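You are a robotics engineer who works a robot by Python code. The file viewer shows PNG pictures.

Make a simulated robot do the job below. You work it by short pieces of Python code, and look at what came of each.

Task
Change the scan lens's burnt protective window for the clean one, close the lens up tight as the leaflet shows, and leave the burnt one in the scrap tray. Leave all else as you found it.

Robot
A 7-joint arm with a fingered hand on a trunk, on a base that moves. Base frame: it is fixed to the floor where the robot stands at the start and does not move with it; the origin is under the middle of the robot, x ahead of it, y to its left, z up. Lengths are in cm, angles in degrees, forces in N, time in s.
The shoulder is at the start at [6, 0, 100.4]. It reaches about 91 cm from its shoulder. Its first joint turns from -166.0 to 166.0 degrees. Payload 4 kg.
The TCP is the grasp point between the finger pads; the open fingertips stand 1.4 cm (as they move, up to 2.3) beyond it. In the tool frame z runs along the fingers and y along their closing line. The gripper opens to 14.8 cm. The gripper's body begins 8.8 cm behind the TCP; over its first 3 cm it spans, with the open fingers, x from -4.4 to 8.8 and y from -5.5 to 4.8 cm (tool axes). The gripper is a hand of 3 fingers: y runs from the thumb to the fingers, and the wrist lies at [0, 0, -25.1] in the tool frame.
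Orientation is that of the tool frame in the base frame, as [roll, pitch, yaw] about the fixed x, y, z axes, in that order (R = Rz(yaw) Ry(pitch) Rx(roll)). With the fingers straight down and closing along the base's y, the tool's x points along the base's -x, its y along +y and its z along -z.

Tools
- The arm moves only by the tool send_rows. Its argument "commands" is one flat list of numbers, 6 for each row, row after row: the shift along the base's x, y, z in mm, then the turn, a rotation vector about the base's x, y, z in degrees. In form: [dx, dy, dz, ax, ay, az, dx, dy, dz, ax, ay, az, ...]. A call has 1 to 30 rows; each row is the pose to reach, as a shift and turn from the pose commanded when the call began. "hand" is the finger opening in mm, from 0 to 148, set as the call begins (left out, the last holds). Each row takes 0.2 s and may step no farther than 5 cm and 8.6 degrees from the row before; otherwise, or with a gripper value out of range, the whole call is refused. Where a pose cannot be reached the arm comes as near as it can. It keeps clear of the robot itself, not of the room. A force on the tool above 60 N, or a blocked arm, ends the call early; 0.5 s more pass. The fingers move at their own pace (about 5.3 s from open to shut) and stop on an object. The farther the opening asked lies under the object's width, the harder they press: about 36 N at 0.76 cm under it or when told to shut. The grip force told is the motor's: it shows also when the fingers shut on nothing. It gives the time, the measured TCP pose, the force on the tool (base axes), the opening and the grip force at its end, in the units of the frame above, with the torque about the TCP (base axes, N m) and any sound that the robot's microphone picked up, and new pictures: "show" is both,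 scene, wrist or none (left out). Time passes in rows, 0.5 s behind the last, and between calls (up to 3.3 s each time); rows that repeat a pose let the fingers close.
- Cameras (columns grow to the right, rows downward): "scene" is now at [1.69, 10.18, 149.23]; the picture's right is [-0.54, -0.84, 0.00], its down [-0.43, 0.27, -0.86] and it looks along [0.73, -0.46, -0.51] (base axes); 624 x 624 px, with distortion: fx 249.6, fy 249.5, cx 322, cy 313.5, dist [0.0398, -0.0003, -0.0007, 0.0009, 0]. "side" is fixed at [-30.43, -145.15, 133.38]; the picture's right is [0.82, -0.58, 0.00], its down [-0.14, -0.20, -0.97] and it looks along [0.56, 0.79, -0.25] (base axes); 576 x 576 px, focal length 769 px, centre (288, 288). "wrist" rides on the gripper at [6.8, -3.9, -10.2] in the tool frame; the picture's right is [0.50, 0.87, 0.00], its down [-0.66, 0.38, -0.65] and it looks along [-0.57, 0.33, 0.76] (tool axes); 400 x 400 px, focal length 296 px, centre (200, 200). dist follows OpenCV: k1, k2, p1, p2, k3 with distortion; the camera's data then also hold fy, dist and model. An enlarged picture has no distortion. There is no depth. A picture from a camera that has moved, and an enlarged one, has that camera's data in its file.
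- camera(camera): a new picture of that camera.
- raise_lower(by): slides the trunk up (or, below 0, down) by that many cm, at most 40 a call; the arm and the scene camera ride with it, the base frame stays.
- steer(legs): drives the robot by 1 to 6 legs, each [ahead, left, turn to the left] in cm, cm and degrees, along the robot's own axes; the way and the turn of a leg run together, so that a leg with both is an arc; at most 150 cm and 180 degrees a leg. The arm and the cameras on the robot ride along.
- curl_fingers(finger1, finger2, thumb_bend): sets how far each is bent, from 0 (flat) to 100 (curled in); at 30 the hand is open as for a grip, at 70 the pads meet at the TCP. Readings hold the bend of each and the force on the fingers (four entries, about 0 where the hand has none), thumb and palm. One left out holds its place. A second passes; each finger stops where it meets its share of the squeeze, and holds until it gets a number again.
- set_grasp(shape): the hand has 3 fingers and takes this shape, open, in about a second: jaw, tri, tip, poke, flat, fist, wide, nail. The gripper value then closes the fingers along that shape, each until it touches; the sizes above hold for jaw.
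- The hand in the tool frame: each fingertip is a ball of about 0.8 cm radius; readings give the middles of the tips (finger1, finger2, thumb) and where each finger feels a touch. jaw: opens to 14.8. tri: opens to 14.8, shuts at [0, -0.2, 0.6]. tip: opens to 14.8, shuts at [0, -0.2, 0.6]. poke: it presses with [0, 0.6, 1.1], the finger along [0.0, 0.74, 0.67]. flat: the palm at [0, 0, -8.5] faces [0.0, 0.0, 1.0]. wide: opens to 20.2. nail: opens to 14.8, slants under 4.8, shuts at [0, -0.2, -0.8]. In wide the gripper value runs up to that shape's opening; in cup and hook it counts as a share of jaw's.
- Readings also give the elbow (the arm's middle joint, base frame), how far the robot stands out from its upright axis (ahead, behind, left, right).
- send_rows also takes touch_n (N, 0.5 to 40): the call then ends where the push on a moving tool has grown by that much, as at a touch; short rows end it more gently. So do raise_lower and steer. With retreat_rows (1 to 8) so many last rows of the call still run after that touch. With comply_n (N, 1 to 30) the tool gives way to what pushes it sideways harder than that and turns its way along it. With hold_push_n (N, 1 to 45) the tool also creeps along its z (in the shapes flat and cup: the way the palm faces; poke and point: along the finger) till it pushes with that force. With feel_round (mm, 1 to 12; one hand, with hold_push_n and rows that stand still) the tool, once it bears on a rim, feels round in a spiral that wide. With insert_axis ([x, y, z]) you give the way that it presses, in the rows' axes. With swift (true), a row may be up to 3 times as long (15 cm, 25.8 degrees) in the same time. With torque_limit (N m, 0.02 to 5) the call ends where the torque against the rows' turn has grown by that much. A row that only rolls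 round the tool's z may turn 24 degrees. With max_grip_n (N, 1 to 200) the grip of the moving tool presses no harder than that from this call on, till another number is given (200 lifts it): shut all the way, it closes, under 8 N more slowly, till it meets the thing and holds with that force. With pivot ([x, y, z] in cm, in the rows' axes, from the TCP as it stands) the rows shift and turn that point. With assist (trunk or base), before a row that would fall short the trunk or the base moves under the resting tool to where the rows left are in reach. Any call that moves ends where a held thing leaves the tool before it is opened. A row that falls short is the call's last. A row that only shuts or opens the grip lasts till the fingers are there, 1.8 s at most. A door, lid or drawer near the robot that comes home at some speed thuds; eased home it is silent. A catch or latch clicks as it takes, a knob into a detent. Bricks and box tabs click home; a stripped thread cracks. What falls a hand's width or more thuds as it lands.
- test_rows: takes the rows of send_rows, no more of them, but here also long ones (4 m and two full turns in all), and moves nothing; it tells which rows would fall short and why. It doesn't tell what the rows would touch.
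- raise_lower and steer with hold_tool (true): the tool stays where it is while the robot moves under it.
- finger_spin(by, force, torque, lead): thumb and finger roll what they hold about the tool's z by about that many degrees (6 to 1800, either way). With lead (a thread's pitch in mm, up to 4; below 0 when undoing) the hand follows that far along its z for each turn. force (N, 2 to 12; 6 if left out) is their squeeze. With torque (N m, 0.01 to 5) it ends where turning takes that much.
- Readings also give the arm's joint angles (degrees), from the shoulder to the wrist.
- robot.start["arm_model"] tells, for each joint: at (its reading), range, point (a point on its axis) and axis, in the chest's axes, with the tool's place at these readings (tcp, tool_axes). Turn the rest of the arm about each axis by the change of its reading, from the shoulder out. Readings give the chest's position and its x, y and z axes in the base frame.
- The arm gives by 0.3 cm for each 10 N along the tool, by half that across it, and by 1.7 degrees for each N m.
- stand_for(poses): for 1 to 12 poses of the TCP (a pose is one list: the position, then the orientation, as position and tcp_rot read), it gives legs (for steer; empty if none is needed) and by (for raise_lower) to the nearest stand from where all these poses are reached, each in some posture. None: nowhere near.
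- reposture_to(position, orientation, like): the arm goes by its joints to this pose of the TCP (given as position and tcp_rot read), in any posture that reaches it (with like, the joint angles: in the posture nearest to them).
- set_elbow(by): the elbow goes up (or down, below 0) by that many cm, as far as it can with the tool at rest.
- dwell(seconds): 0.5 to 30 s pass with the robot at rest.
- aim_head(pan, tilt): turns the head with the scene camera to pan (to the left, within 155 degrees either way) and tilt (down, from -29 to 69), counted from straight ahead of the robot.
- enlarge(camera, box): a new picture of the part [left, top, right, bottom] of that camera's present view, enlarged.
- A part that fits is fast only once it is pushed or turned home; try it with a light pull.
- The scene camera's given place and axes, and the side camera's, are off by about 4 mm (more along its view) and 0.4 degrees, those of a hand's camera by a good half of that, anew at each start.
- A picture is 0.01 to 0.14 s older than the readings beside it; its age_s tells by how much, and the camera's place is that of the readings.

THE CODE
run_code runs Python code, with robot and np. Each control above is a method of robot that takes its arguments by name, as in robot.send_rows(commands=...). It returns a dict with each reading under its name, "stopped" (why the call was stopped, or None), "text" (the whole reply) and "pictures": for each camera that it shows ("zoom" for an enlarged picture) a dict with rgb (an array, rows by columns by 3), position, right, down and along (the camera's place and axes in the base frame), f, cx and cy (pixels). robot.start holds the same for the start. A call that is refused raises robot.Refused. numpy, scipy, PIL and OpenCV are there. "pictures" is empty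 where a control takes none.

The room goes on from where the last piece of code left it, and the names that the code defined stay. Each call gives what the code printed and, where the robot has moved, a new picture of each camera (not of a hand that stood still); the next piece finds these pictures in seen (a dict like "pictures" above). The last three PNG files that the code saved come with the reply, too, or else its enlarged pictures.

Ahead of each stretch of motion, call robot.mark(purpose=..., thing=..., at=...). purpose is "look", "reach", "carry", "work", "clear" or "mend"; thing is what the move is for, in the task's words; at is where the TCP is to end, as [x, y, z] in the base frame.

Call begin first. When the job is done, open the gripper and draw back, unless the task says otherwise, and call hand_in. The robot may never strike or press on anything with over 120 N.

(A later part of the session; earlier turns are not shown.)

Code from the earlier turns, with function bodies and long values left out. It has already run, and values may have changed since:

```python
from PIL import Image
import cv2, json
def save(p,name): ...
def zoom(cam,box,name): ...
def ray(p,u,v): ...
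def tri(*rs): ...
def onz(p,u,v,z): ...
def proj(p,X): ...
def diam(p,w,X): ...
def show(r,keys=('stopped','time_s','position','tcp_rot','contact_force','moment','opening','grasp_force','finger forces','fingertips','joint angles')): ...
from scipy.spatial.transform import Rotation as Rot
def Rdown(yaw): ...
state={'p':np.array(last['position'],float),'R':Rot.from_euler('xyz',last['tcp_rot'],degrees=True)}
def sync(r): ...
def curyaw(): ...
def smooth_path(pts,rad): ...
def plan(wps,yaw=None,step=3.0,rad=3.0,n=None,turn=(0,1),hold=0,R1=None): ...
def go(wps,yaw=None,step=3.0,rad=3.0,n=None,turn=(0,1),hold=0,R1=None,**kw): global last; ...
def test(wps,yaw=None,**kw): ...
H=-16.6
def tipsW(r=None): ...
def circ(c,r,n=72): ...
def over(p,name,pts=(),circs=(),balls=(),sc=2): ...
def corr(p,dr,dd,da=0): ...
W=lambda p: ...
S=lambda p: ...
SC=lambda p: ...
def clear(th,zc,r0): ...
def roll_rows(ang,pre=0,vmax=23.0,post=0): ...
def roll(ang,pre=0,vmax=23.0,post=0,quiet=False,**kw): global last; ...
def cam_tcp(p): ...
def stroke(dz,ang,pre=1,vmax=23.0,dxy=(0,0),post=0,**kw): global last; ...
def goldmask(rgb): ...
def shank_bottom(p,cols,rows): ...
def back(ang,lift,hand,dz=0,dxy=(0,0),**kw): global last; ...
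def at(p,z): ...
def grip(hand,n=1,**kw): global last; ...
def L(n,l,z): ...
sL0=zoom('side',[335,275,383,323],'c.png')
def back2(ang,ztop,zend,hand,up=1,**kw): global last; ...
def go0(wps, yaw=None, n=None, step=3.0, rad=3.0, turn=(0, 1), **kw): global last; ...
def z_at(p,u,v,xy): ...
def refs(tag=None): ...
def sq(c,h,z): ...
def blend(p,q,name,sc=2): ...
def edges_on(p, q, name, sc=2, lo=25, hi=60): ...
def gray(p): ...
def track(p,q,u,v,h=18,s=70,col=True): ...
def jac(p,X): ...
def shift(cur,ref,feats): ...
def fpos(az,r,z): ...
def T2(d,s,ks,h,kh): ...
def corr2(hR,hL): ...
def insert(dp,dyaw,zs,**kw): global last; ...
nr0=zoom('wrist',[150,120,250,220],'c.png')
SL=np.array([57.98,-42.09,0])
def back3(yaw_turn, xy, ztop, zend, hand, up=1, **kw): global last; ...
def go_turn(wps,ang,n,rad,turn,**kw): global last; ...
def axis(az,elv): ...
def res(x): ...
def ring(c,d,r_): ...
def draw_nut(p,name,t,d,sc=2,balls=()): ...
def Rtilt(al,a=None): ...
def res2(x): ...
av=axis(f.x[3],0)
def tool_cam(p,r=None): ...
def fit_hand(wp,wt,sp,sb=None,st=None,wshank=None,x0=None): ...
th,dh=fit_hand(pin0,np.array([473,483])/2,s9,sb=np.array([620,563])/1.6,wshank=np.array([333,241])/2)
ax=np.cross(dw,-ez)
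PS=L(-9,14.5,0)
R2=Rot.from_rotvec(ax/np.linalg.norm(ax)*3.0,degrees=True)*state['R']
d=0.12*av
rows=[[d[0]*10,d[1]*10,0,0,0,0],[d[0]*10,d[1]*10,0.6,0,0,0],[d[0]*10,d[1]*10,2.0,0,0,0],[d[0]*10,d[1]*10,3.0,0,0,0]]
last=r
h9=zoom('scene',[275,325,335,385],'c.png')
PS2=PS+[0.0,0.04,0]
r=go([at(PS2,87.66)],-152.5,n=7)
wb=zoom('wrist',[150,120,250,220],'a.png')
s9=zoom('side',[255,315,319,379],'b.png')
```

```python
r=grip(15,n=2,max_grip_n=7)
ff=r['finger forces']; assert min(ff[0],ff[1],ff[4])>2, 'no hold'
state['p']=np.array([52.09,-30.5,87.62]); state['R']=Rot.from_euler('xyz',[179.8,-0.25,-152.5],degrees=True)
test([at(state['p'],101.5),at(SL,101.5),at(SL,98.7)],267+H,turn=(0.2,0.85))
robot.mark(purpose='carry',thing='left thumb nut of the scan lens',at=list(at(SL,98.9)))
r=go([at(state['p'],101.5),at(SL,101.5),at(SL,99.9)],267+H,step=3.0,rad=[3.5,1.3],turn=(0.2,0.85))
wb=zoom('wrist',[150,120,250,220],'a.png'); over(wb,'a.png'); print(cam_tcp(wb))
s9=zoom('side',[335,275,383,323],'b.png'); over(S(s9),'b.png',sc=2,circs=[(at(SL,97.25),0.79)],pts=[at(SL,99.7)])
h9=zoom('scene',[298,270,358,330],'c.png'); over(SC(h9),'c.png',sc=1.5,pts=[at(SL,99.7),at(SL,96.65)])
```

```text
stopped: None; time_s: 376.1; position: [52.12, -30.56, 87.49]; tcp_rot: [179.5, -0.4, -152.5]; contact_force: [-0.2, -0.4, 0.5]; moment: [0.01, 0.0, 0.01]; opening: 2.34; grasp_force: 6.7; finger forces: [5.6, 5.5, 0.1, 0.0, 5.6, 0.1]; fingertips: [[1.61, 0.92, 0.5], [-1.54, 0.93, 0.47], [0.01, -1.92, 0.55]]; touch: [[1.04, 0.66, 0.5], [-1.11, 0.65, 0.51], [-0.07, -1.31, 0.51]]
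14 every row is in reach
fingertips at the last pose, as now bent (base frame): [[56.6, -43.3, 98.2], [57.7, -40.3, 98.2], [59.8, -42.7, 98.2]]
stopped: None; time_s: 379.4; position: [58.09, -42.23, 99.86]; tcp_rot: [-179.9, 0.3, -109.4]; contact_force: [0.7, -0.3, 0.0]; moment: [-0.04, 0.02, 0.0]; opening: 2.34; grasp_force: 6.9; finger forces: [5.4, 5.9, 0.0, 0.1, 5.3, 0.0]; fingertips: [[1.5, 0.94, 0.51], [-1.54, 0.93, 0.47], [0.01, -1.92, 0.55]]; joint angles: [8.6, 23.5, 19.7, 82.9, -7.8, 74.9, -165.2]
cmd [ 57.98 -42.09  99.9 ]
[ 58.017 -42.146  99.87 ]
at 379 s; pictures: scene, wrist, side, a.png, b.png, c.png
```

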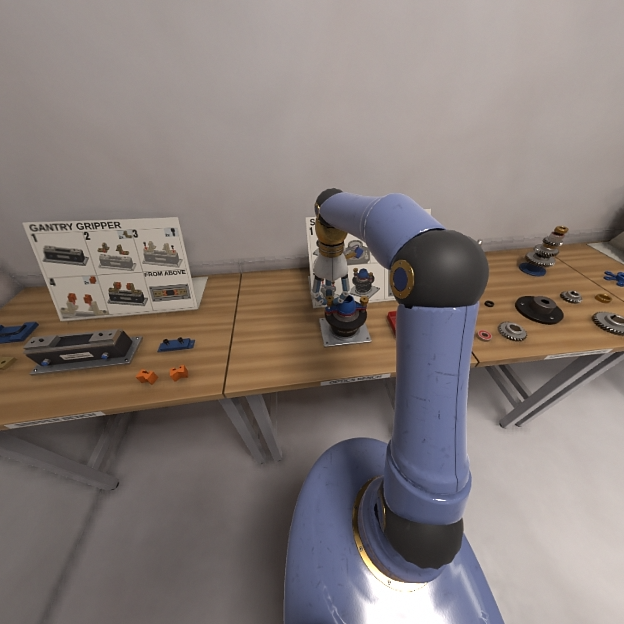

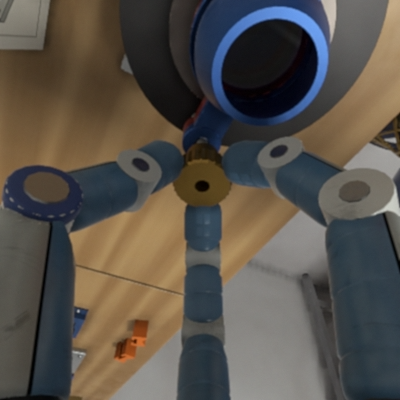

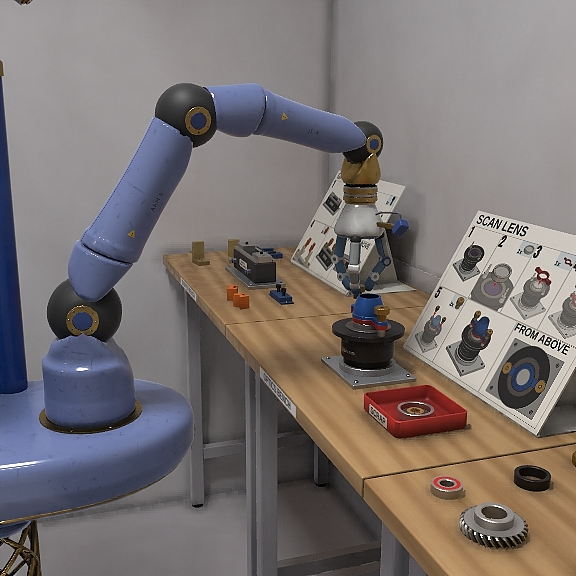

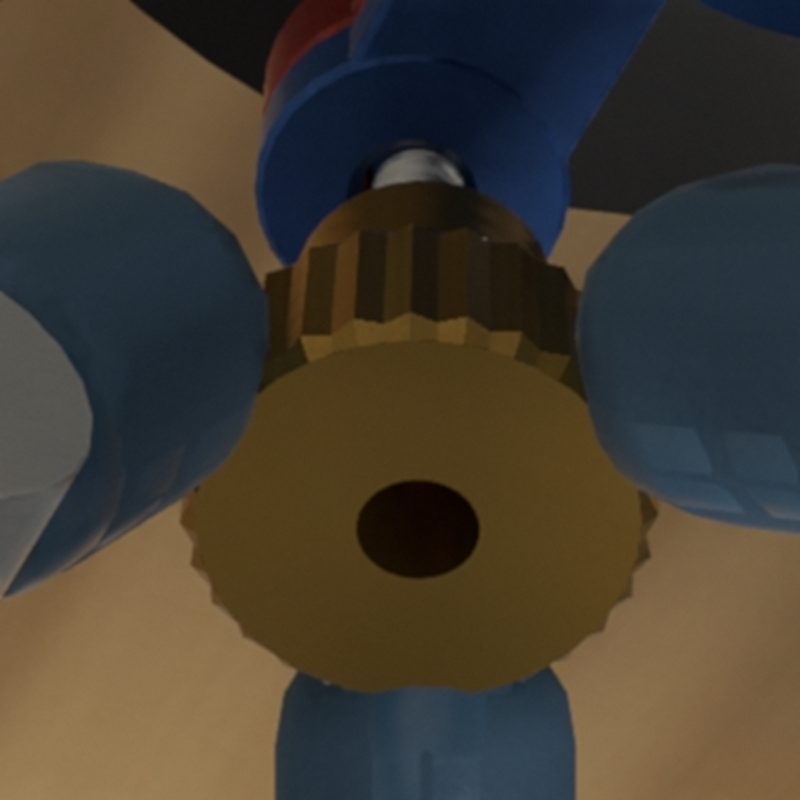

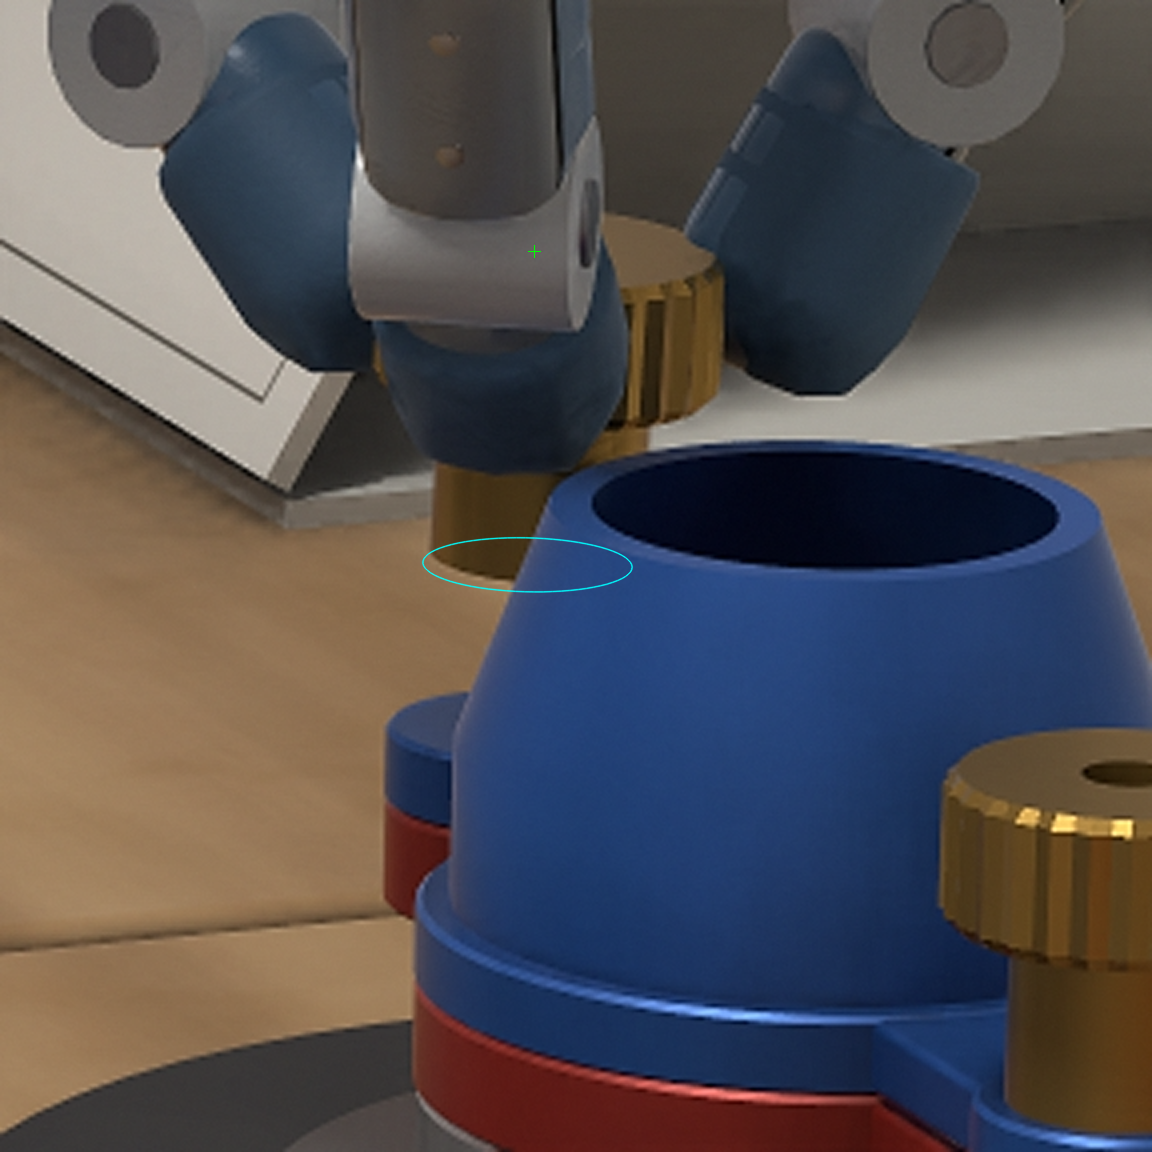

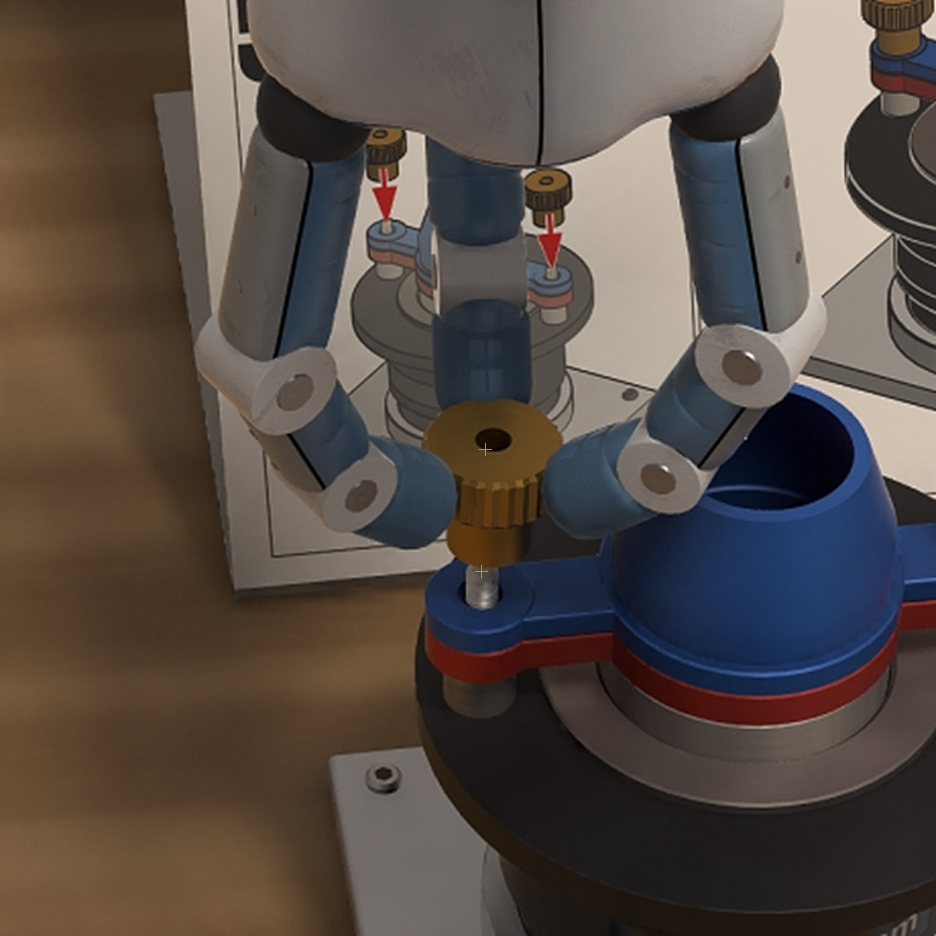

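```python
print(state['p'], curyaw())
print(last['text'])
```

```text
[ 57.98 -42.09  99.9 ] -109.60000000000001
time_s: 379.4
position: [58.09, -42.23, 99.86]
tcp_rot: [-179.9, 0.3, -109.4]
contact_force: [0.7, -0.3, 0.0]
moment: [-0.04, 0.02, 0.0]
opening: 2.34
grasp_force: 6.9
shape: tip
bend: [65.0, 65.0, 64.0]
finger forces: [5.4, 5.9, 0.0, 0.1, 5.3, 0.0]
fingertips: [[1.5, 0.94, 0.51], [-1.54, 0.93, 0.47], [0.01, -1.92, 0.55]]
touch: [[1.1, 0.58, 0.54], [-1.1, 0.55, 0.54], [0.02, -1.29, 0.53]]
joint angles: [8.6, 23.5, 19.7, 82.9, -7.8, 74.9, -165.2]
elbow: [25.99, -39.25, 129.71]
joints allow a turn about the tool's z of: [360.0, -10.0]
trunk travel left (down, up): [-43.9, 15.1]
robot x, y, heading: [4.72, -31.46, -16.5]
stands out: [60.6, 34.5, 32.8, 30.9]
chest position: [4.61, -31.54, 100.36]
chest axes: [[0.9594, -0.2821, -0.0001], [0.2821, 0.9594, 0.0], [0.0001, 0.0, 1.0]]
head pan, tilt: [-8.1, 44.9]
at 379 s; pictures: none, as the robot has not moved
```

```python
s10=zoom('side',[335,275,383,323],'s10.png'); h10=zoom('scene',[298,270,358,330],'h10.png')
over(s10,'s10o.png',pts=[at(SL,96.65),at(SL,97.3),at(SL,99.8)],sc=2)
over(h10,'h10o.png',pts=[at(SL,96.65),at(SL,97.3),at(SL,99.8)],sc=1.5)
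w10=zoom('wrist',[130,130,270,270],'w10.png')
```

```text
at 379 s; pictures: s10o.png, h10o.png, w10.png
```

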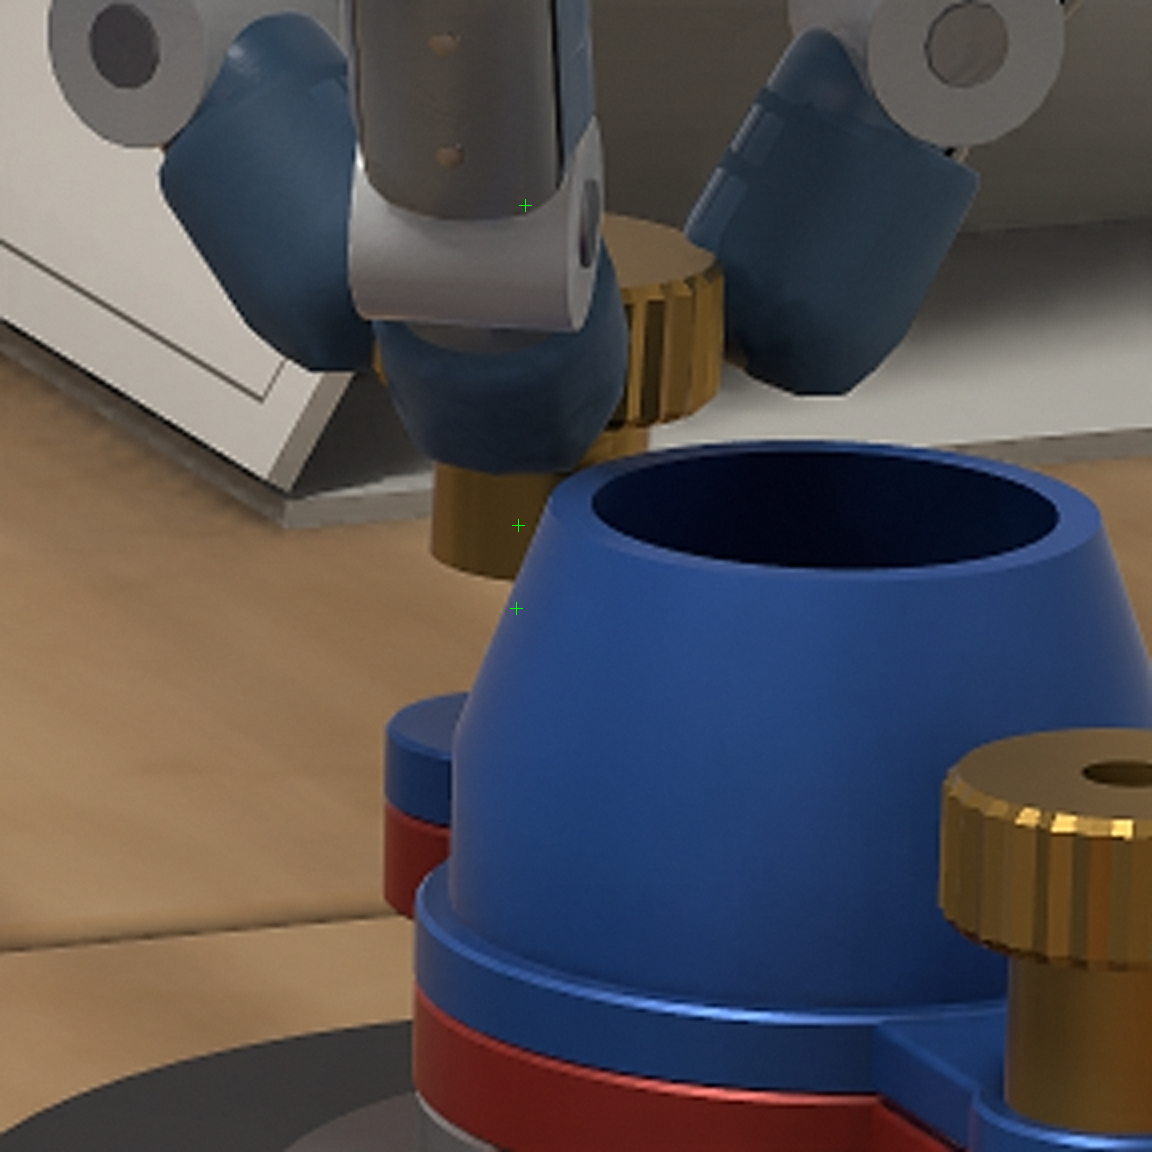

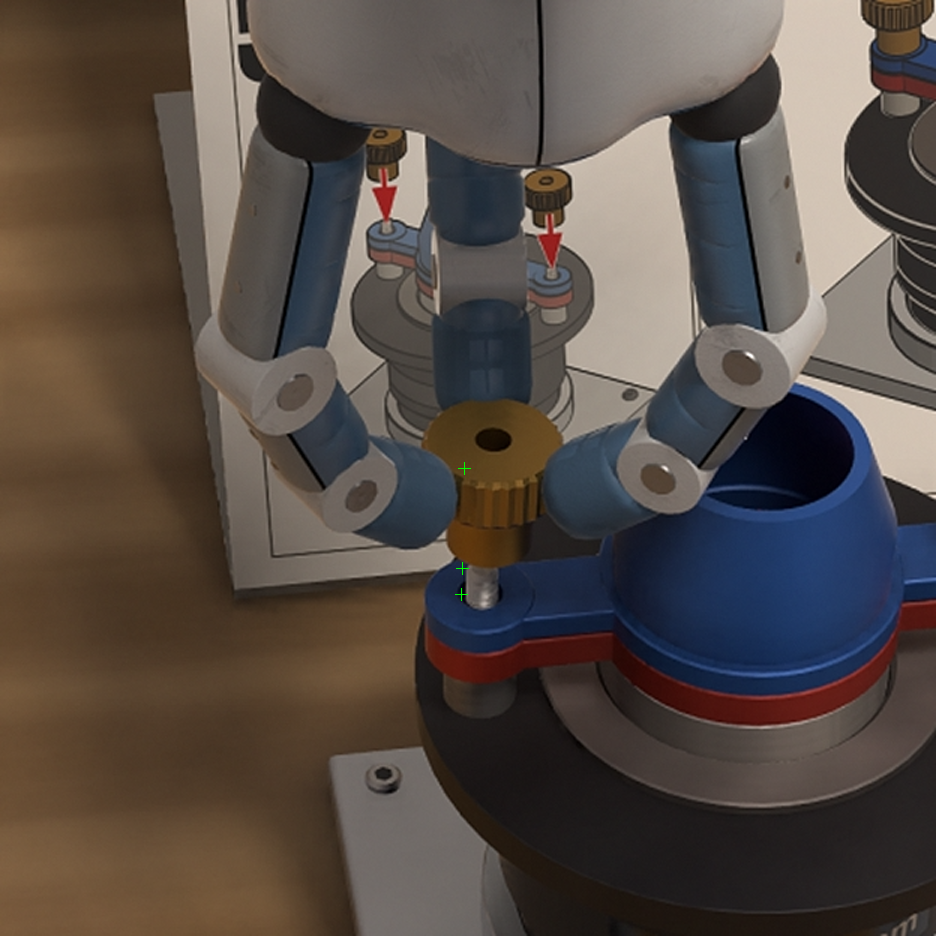

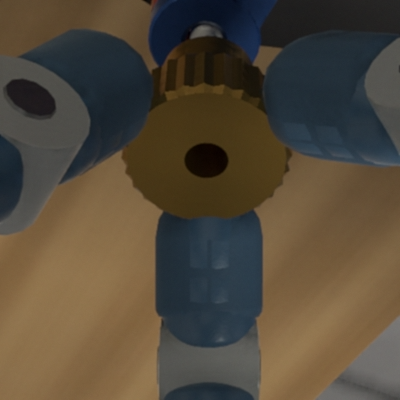

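```python
robot.mark(purpose='carry',thing='left thumb nut',at=[57.95,-41.98,98.87])
r=insert((-0.03,0.11,0),0,[0.05,0.18,0.35,0.52,0.66,0.8,0.92,1.04,1.16,1.28],touch_n=3)
print(state['p'])
s11=zoom('side',[335,275,383,323],'s11.png'); h11=zoom('scene',[298,270,358,330],'h11.png'); w11=zoom('wrist',[130,130,270,270],'w11.png')
```

```text
stopped: stopped in row 10: the force on the tool changed by as much as was asked; the commanded pose now lies on the row's line, as far along as the tool got; time_s: 382.0; position: [57.99, -42.1, 98.9]; tcp_rot: [-179.8, 0.3, -109.4]; contact_force: [2.1, -0.8, 0.0]; moment: [0.02, -0.01, 0.02]; opening: 2.34; grasp_force: 7.3; finger forces: [5.3, 5.1, 0.0, 0.0, 7.0, 0.0]; touch: [[1.05, 0.6, 0.49], [-1.11, 0.63, 0.55], [0.04, -1.37, 0.42]]
[ 57.95 -41.98  98.9 ]
at 382 s; pictures: scene, wrist, side, s11.png, h11.png, w11.png
```

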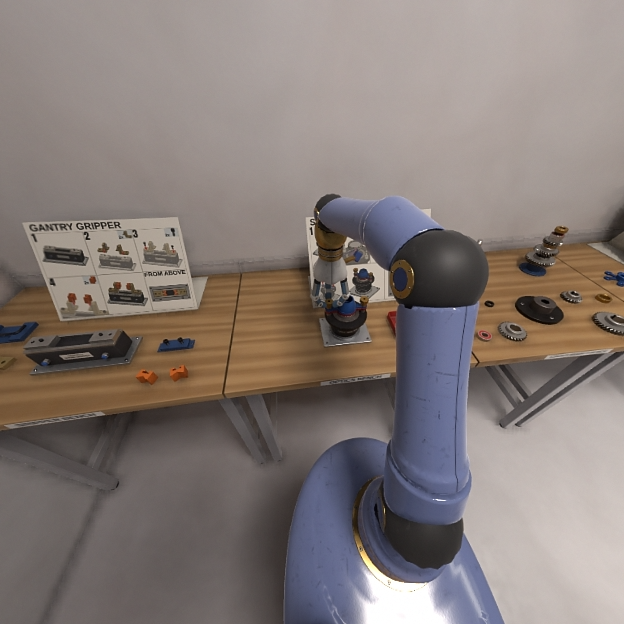

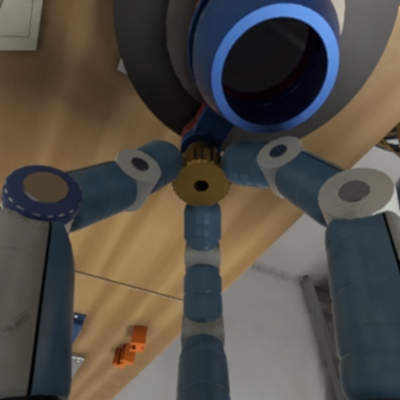

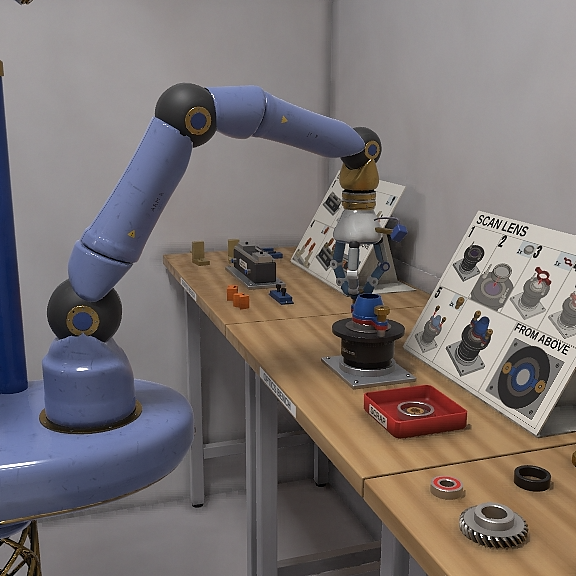

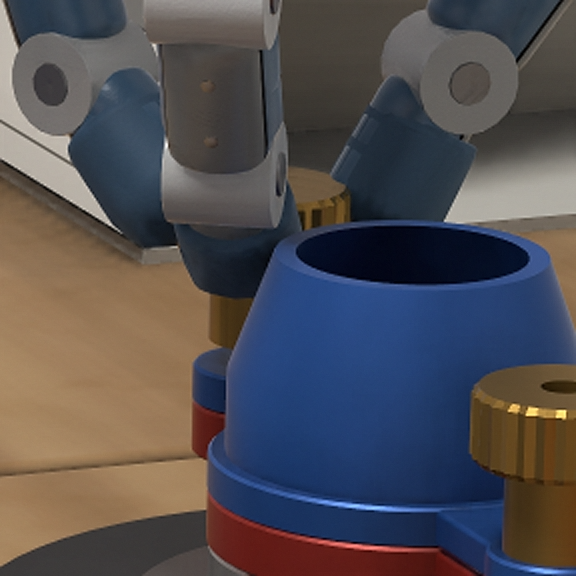

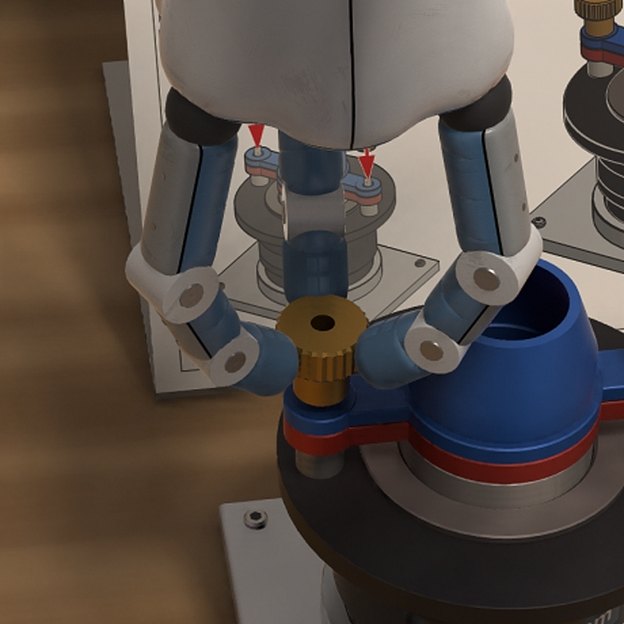

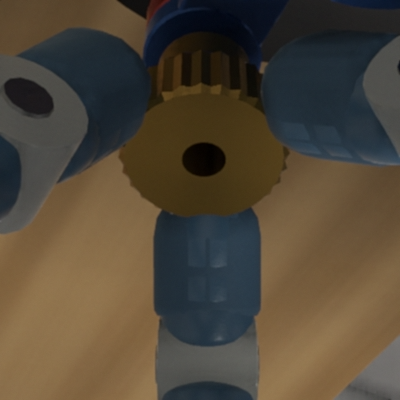

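```python
robot.mark(purpose='work',thing='left thumb nut',at=[58.0,-42.05,98.8])
r=stroke(-0.1,-57,pre=1,vmax=12,dxy=(0.03,-0.01),torque_limit=0.2)
s12=zoom('side',[335,275,383,323],'s12.png'); h12=zoom('scene',[298,270,358,330],'h12.png'); w12=zoom('wrist',[130,130,270,270],'w12.png')
print(curyaw())
```

```text
stopped: None; time_s: 383.7; position: [58.01, -42.06, 98.87]; tcp_rot: [-179.9, 0.1, -166.4]; contact_force: [2.2, -2.1, 1.6]; moment: [-0.02, 0.02, 0.07]; opening: 2.35; grasp_force: 6.9; finger forces: [5.3, 6.1, 0.0, 0.0, 6.5, 0.0]; fingertips: [[1.5, 0.94, 0.51], [-1.54, 0.93, 0.47], [0.01, -1.92, 0.55]]; touch: [[1.01, 0.59, 0.48], [-1.08, 0.6, 0.5], [-0.09, -1.31, 0.54]]
cmd [ 57.98 -41.99  98.8 ]
-166.60000000000002
at 384 s; pictures: scene, wrist, side, s12.png, h12.png, w12.png
```

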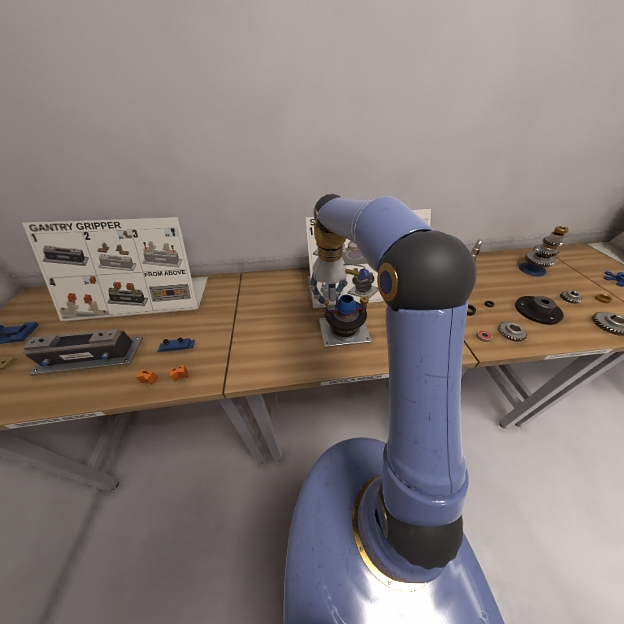

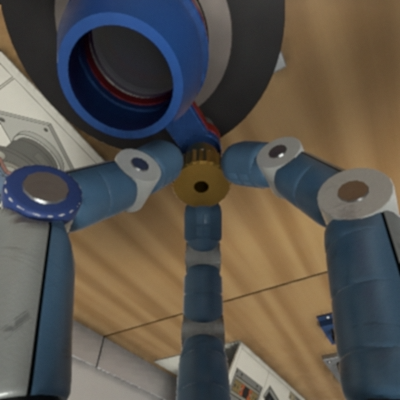

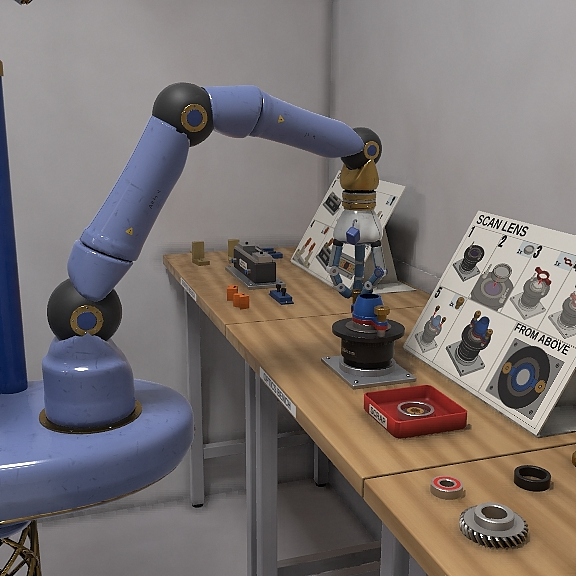

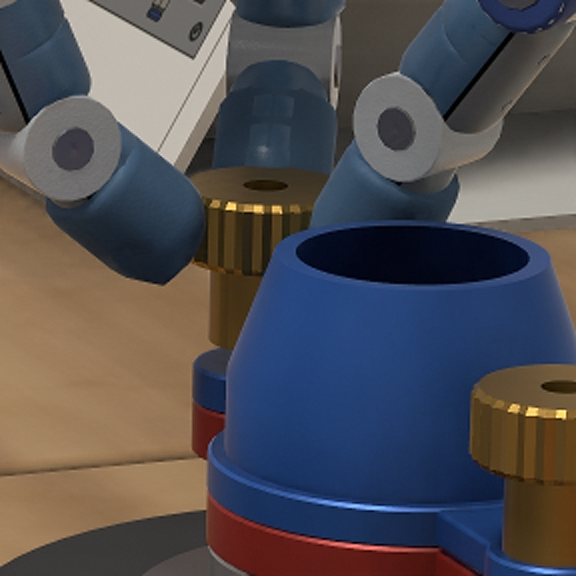

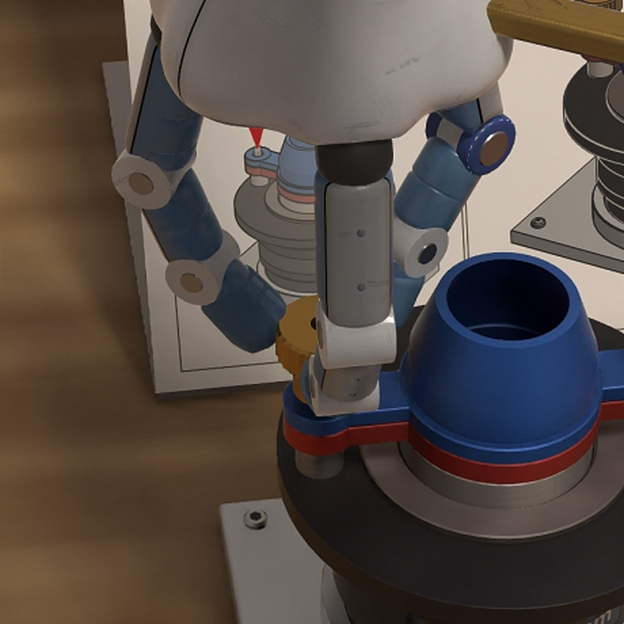

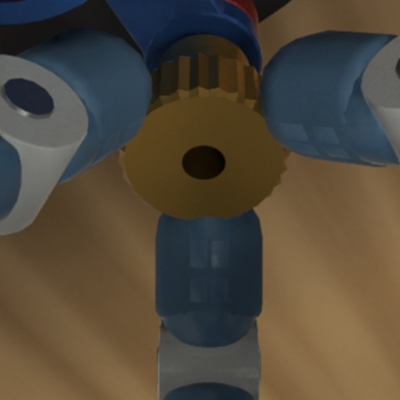

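```python
SL2=np.array([58.0,-42.08])
robot.mark(purpose='work',thing='left thumb nut',at=[58.0,-42.08,99.5])
r=back3(54,SL2,99.9,99.5,28,up=2)
s13=zoom('side',[335,275,383,323],'s13.png')
assert max(r['finger forces'])<1.5
r=stroke(0,-360,pre=2,hand=15,max_grip_n=5,torque_limit=0.2)
s14=zoom('side',[335,275,383,323],'s14.png'); h14=zoom('scene',[298,270,358,330],'h14.png')
print(curyaw(), r['joint angles'])
```

```text
time_s: 386.0; position: [58.11, -42.04, 99.43]; tcp_rot: [179.9, 0.0, -112.5]; contact_force: [0.3, 1.0, 0.2]; opening: 2.89; finger forces: [0.0, 0.0, 0.0, 0.0, 0.1, 0.0]
stopped: None; time_s: 390.7; position: [57.96, -41.95, 99.75]; tcp_rot: [180.0, 0.2, -112.8]; contact_force: [-2.4, 1.7, 4.4]; moment: [0.06, 0.06, 0.02]; opening: 1.95; grasp_force: 5.4; finger forces: [3.4, 5.5, 0.0, 0.0, 1.0, 0.0]; fingertips: [[1.29, 0.61, 0.42], [-1.21, 0.85, 0.5], [0.01, -1.29, 0.4]]; touch: [[1.11, 0.47, 1.15], [-1.05, 0.6, 1.22], [0.0, -1.43, 1.14]]
cmd [ 58.   -42.08  99.5 ]
-112.60000000000001 [-42.9, 31.7, -55.4, 83.3, 26.4, 78.7, 172.7]
at 391 s; pictures: scene, wrist, side, s13.png, s14.png, h14.png
```

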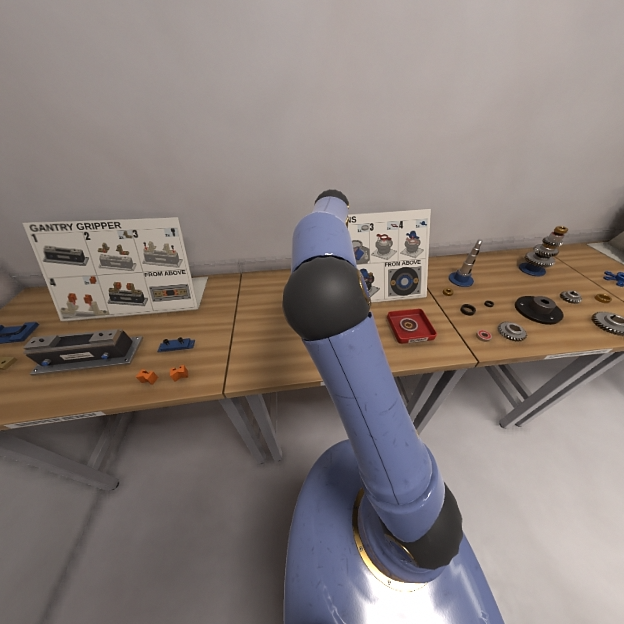

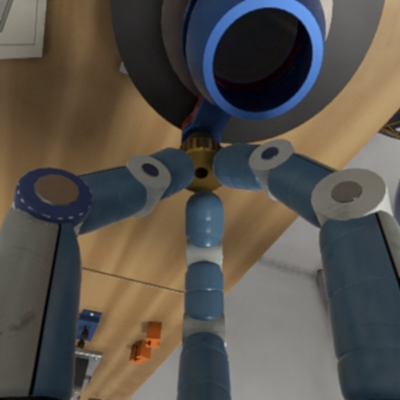

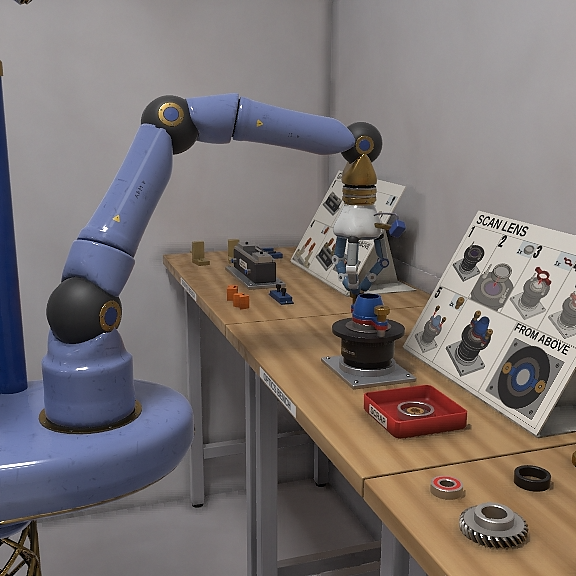

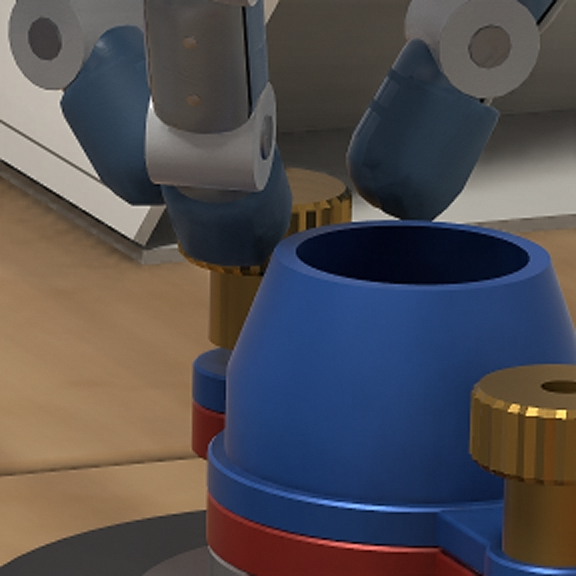

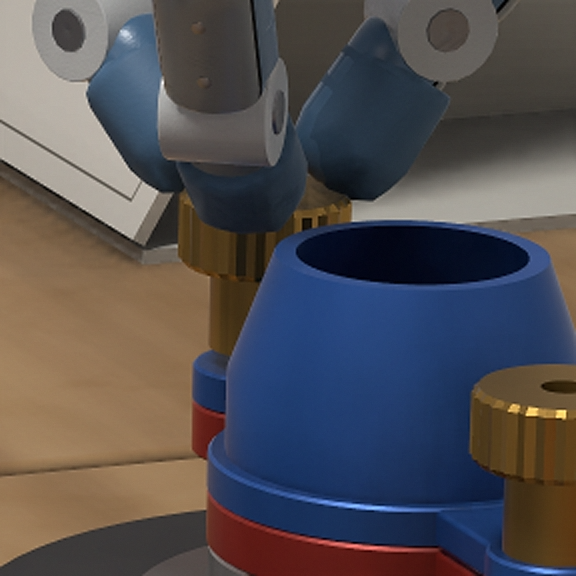

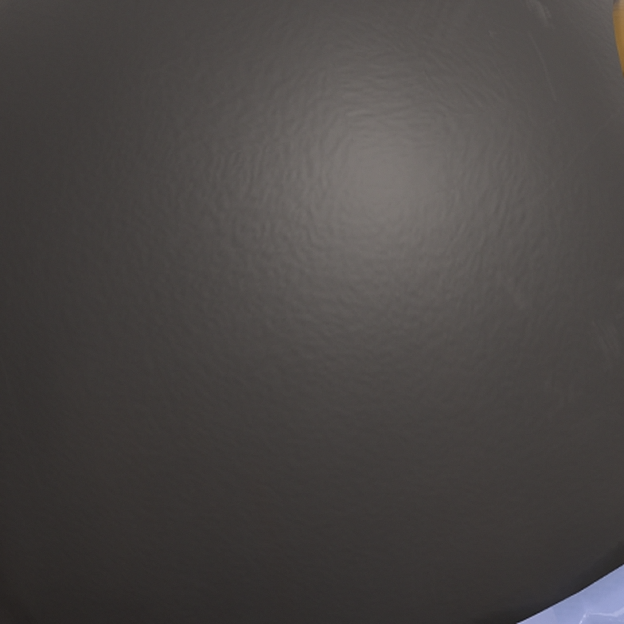

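```python
def prof(p):
    g=p['rgb'][235:300,188:204].astype(float).mean(2).mean(1); d=np.gradient(g); i=np.argmax(d); w=d[i-3:i+4].clip(0); return 235+(w*np.arange(i-3,i+4)).sum()/w.sum()
print('head bottom px',prof(s13),prof(s14),'tight ref',prof(sL0))
robot.mark(purpose='work',thing='left thumb nut',at=[58.0,-42.08,99.4])
r=back3(360,SL2,99.9,99.4,28,up=1)
assert max(r['finger forces'])<1.5
r=stroke(0,-360,pre=2,hand=15,max_grip_n=5,torque_limit=0.2)
s15=zoom('side',[335,275,383,323],'s15.png')
print('head bottom px',prof(s15),curyaw(), r['joint angles'])
```

```text
head bottom px 266.212084592145 271.5385706182643 tight ref 293.5131408875485
time_s: 395.8; position: [58.09, -42.06, 99.44]; tcp_rot: [179.8, -0.1, -112.3]; contact_force: [-0.7, -0.1, 0.8]; opening: 2.67; finger forces: [0.0, 0.0, 0.0, 0.0, 0.0, 0.1]
stopped: None; time_s: 400.5; position: [57.97, -42.05, 99.56]; tcp_rot: [-179.9, 0.1, -112.6]; contact_force: [0.4, 2.3, 4.9]; moment: [0.09, -0.06, 0.02]; opening: 2.01; grasp_force: 5.4; finger forces: [1.9, 5.9, 0.1, 0.0, 2.6, 0.0]; fingertips: [[1.27, 0.57, 0.48], [-1.28, 0.65, 0.33], [0.06, -1.28, 0.42]]; touch: [[1.15, 0.63, 1.25], [-1.11, 0.55, 1.2], [-0.02, -1.4, 1.22]]
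cmd [ 58.   -42.08  99.4 ]
head bottom px 277.7755813953488 -112.60000000000002 [-43.1, 31.7, -55.7, 83.6, 26.4, 78.5, 172.5]
at 400 s; pictures: scene, wrist, side, s15.png
```

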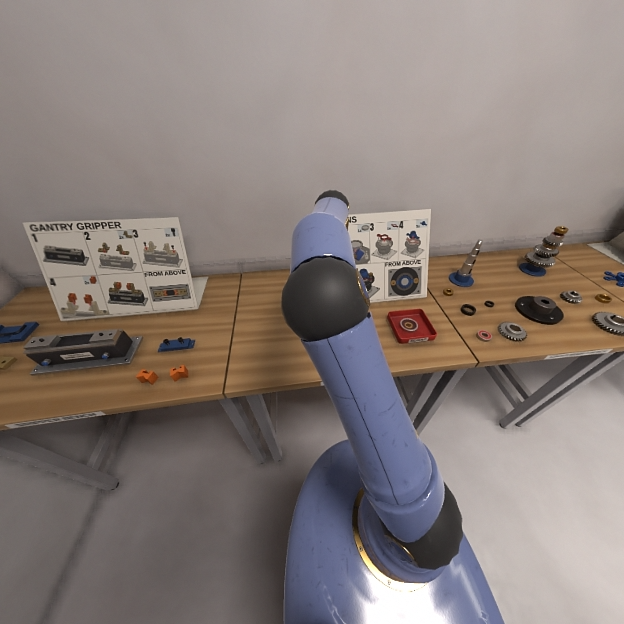

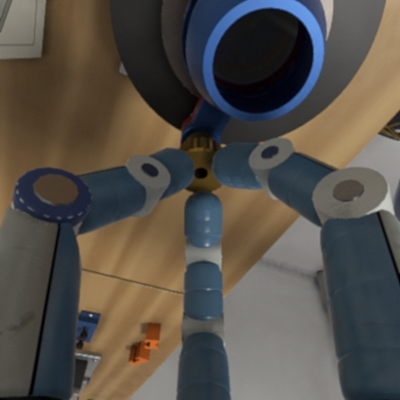

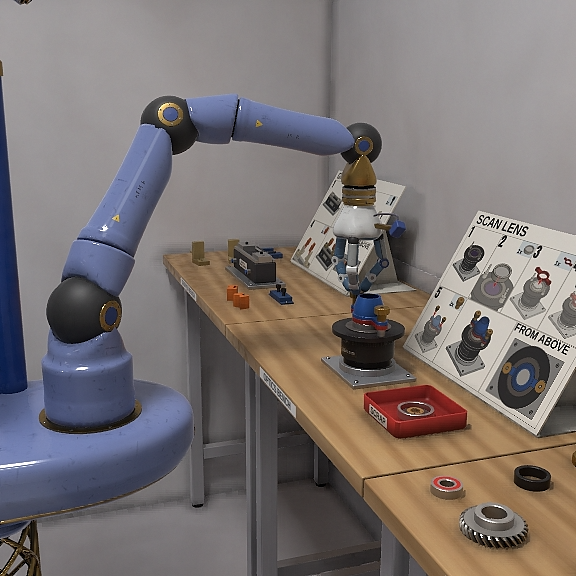

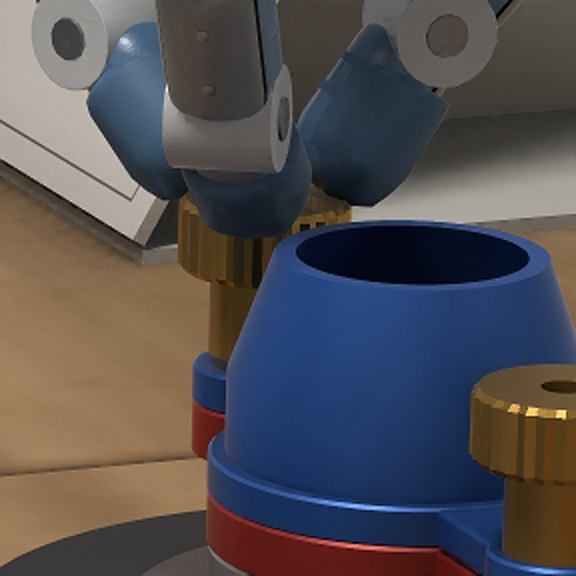

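```python
robot.mark(purpose='work',thing='left thumb nut',at=[58.0,-42.08,99.31])
r=back3(360,SL2,99.85,99.31,28,up=1)
assert max(r['finger forces'])<1.5
r=stroke(0,-360,pre=2,hand=15,max_grip_n=5,torque_limit=0.2)
s16=zoom('side',[335,275,383,323],'s16.png')
print('head bottom px',prof(s16),curyaw(), r['joint angles'])
```

```text
time_s: 405.7; position: [58.16, -42.13, 99.37]; tcp_rot: [179.9, -0.2, -112.2]; contact_force: [0.5, 0.0, -0.1]; opening: 2.74; finger forces: [0.1, 0.0, 0.0, 0.0, 0.0, 0.0]
stopped: None; time_s: 410.3; position: [57.84, -41.97, 99.54]; tcp_rot: [-179.8, 0.4, -112.4]; contact_force: [-2.8, 1.6, 3.4]; moment: [0.04, 0.03, 0.04]; opening: 1.98; grasp_force: 5.0; finger forces: [2.0, 5.1, 0.0, 0.0, 1.5, 0.0]; fingertips: [[1.16, 0.71, 0.36], [-1.2, 0.81, 0.52], [-0.06, -1.39, 0.4]]; touch: [[1.03, 0.59, 1.2], [-1.0, 0.64, 1.17], [0.17, -1.44, 1.18]]
cmd [ 58.   -42.08  99.31]
head bottom px 284.23506217773735 -112.60000000000002 [-43.3, 31.7, -56.1, 83.9, 26.8, 78.3, 172.0]
at 410 s; pictures: scene, wrist, side, s16.png
```

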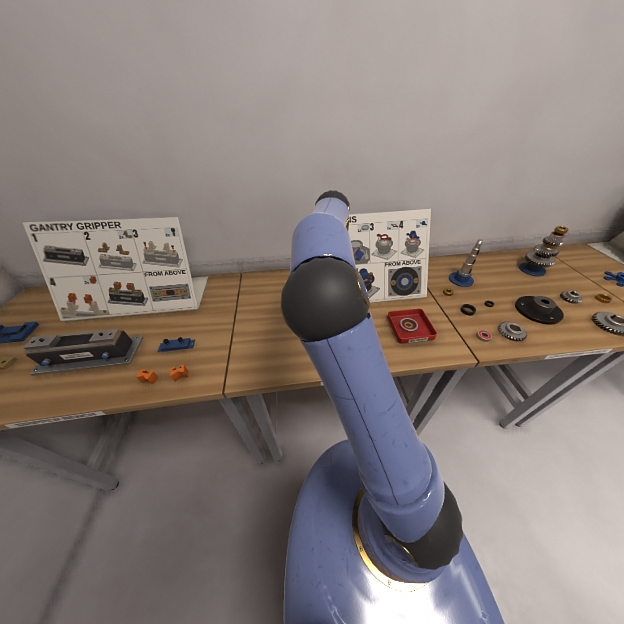

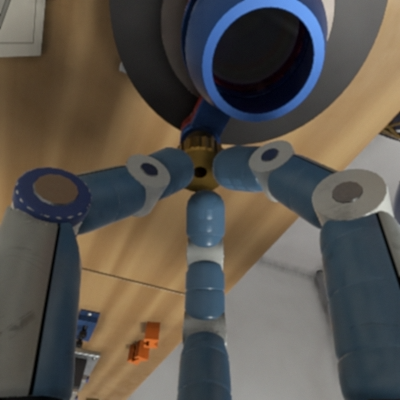

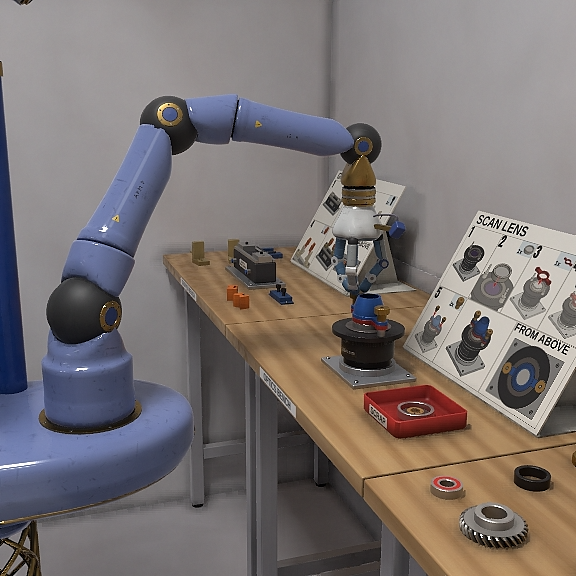

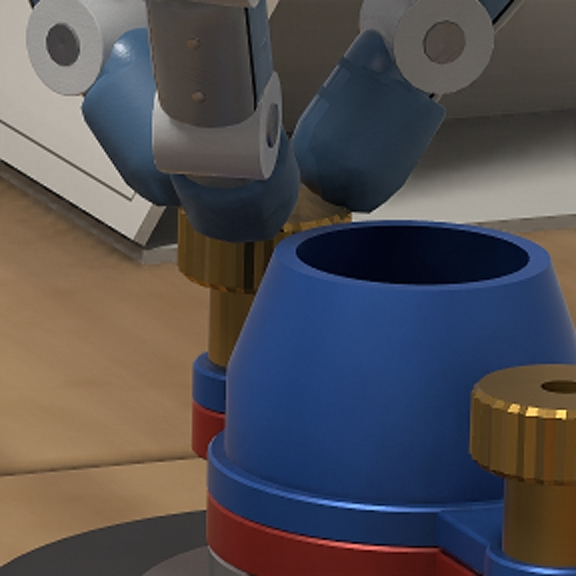

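```python
robot.mark(purpose='work',thing='left thumb nut',at=[58.0,-42.08,99.23])
r=back3(360,SL2,99.85,99.23,28,up=1)
assert max(r['finger forces'])<1.5
r=stroke(0,-360,pre=2,hand=15,max_grip_n=5,torque_limit=0.2)
s17=zoom('side',[335,275,383,323],'s17.png')
print('head bottom px',prof(s17),curyaw(), r['joint angles'])
im=np.hstack([p['rgb'][150:450,150:330] for p in (s13,s15,s16,s17,sL0)]).astype(np.uint8)
Image.fromarray(cv2.resize(im,None,fx=2,fy=2,interpolation=cv2.INTER_CUBIC)).save('cmpL.png')
```

```text
time_s: 415.8; position: [57.99, -42.03, 99.31]; tcp_rot: [179.8, -0.1, -112.5]; contact_force: [0.8, -0.1, -0.2]; opening: 2.77; finger forces: [0.0, 0.0, 0.1, 0.1, 0.0, 0.0]
stopped: None; time_s: 420.5; position: [57.96, -41.94, 99.53]; tcp_rot: [-179.8, 0.2, -112.7]; contact_force: [-1.8, 2.2, 2.8]; moment: [0.04, 0.03, 0.01]; opening: 1.98; grasp_force: 4.5; finger forces: [2.2, 4.8, 0.0, 0.1, 0.7, 0.0]; fingertips: [[1.37, 0.57, 0.45], [-1.22, 0.88, 0.35], [0.08, -1.3, 0.4]]; touch: [[1.2, 0.27, 1.2], [-0.99, 0.86, 1.24], [-0.09, -1.31, 1.16]]
cmd [ 58.   -42.08  99.23]
head bottom px 290.25811123986097 -112.60000000000002 [-42.9, 31.7, -55.3, 83.6, 26.4, 78.3, 172.5]
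at 421 s; pictures: scene, wrist, side, s17.png, cmpL.png
```

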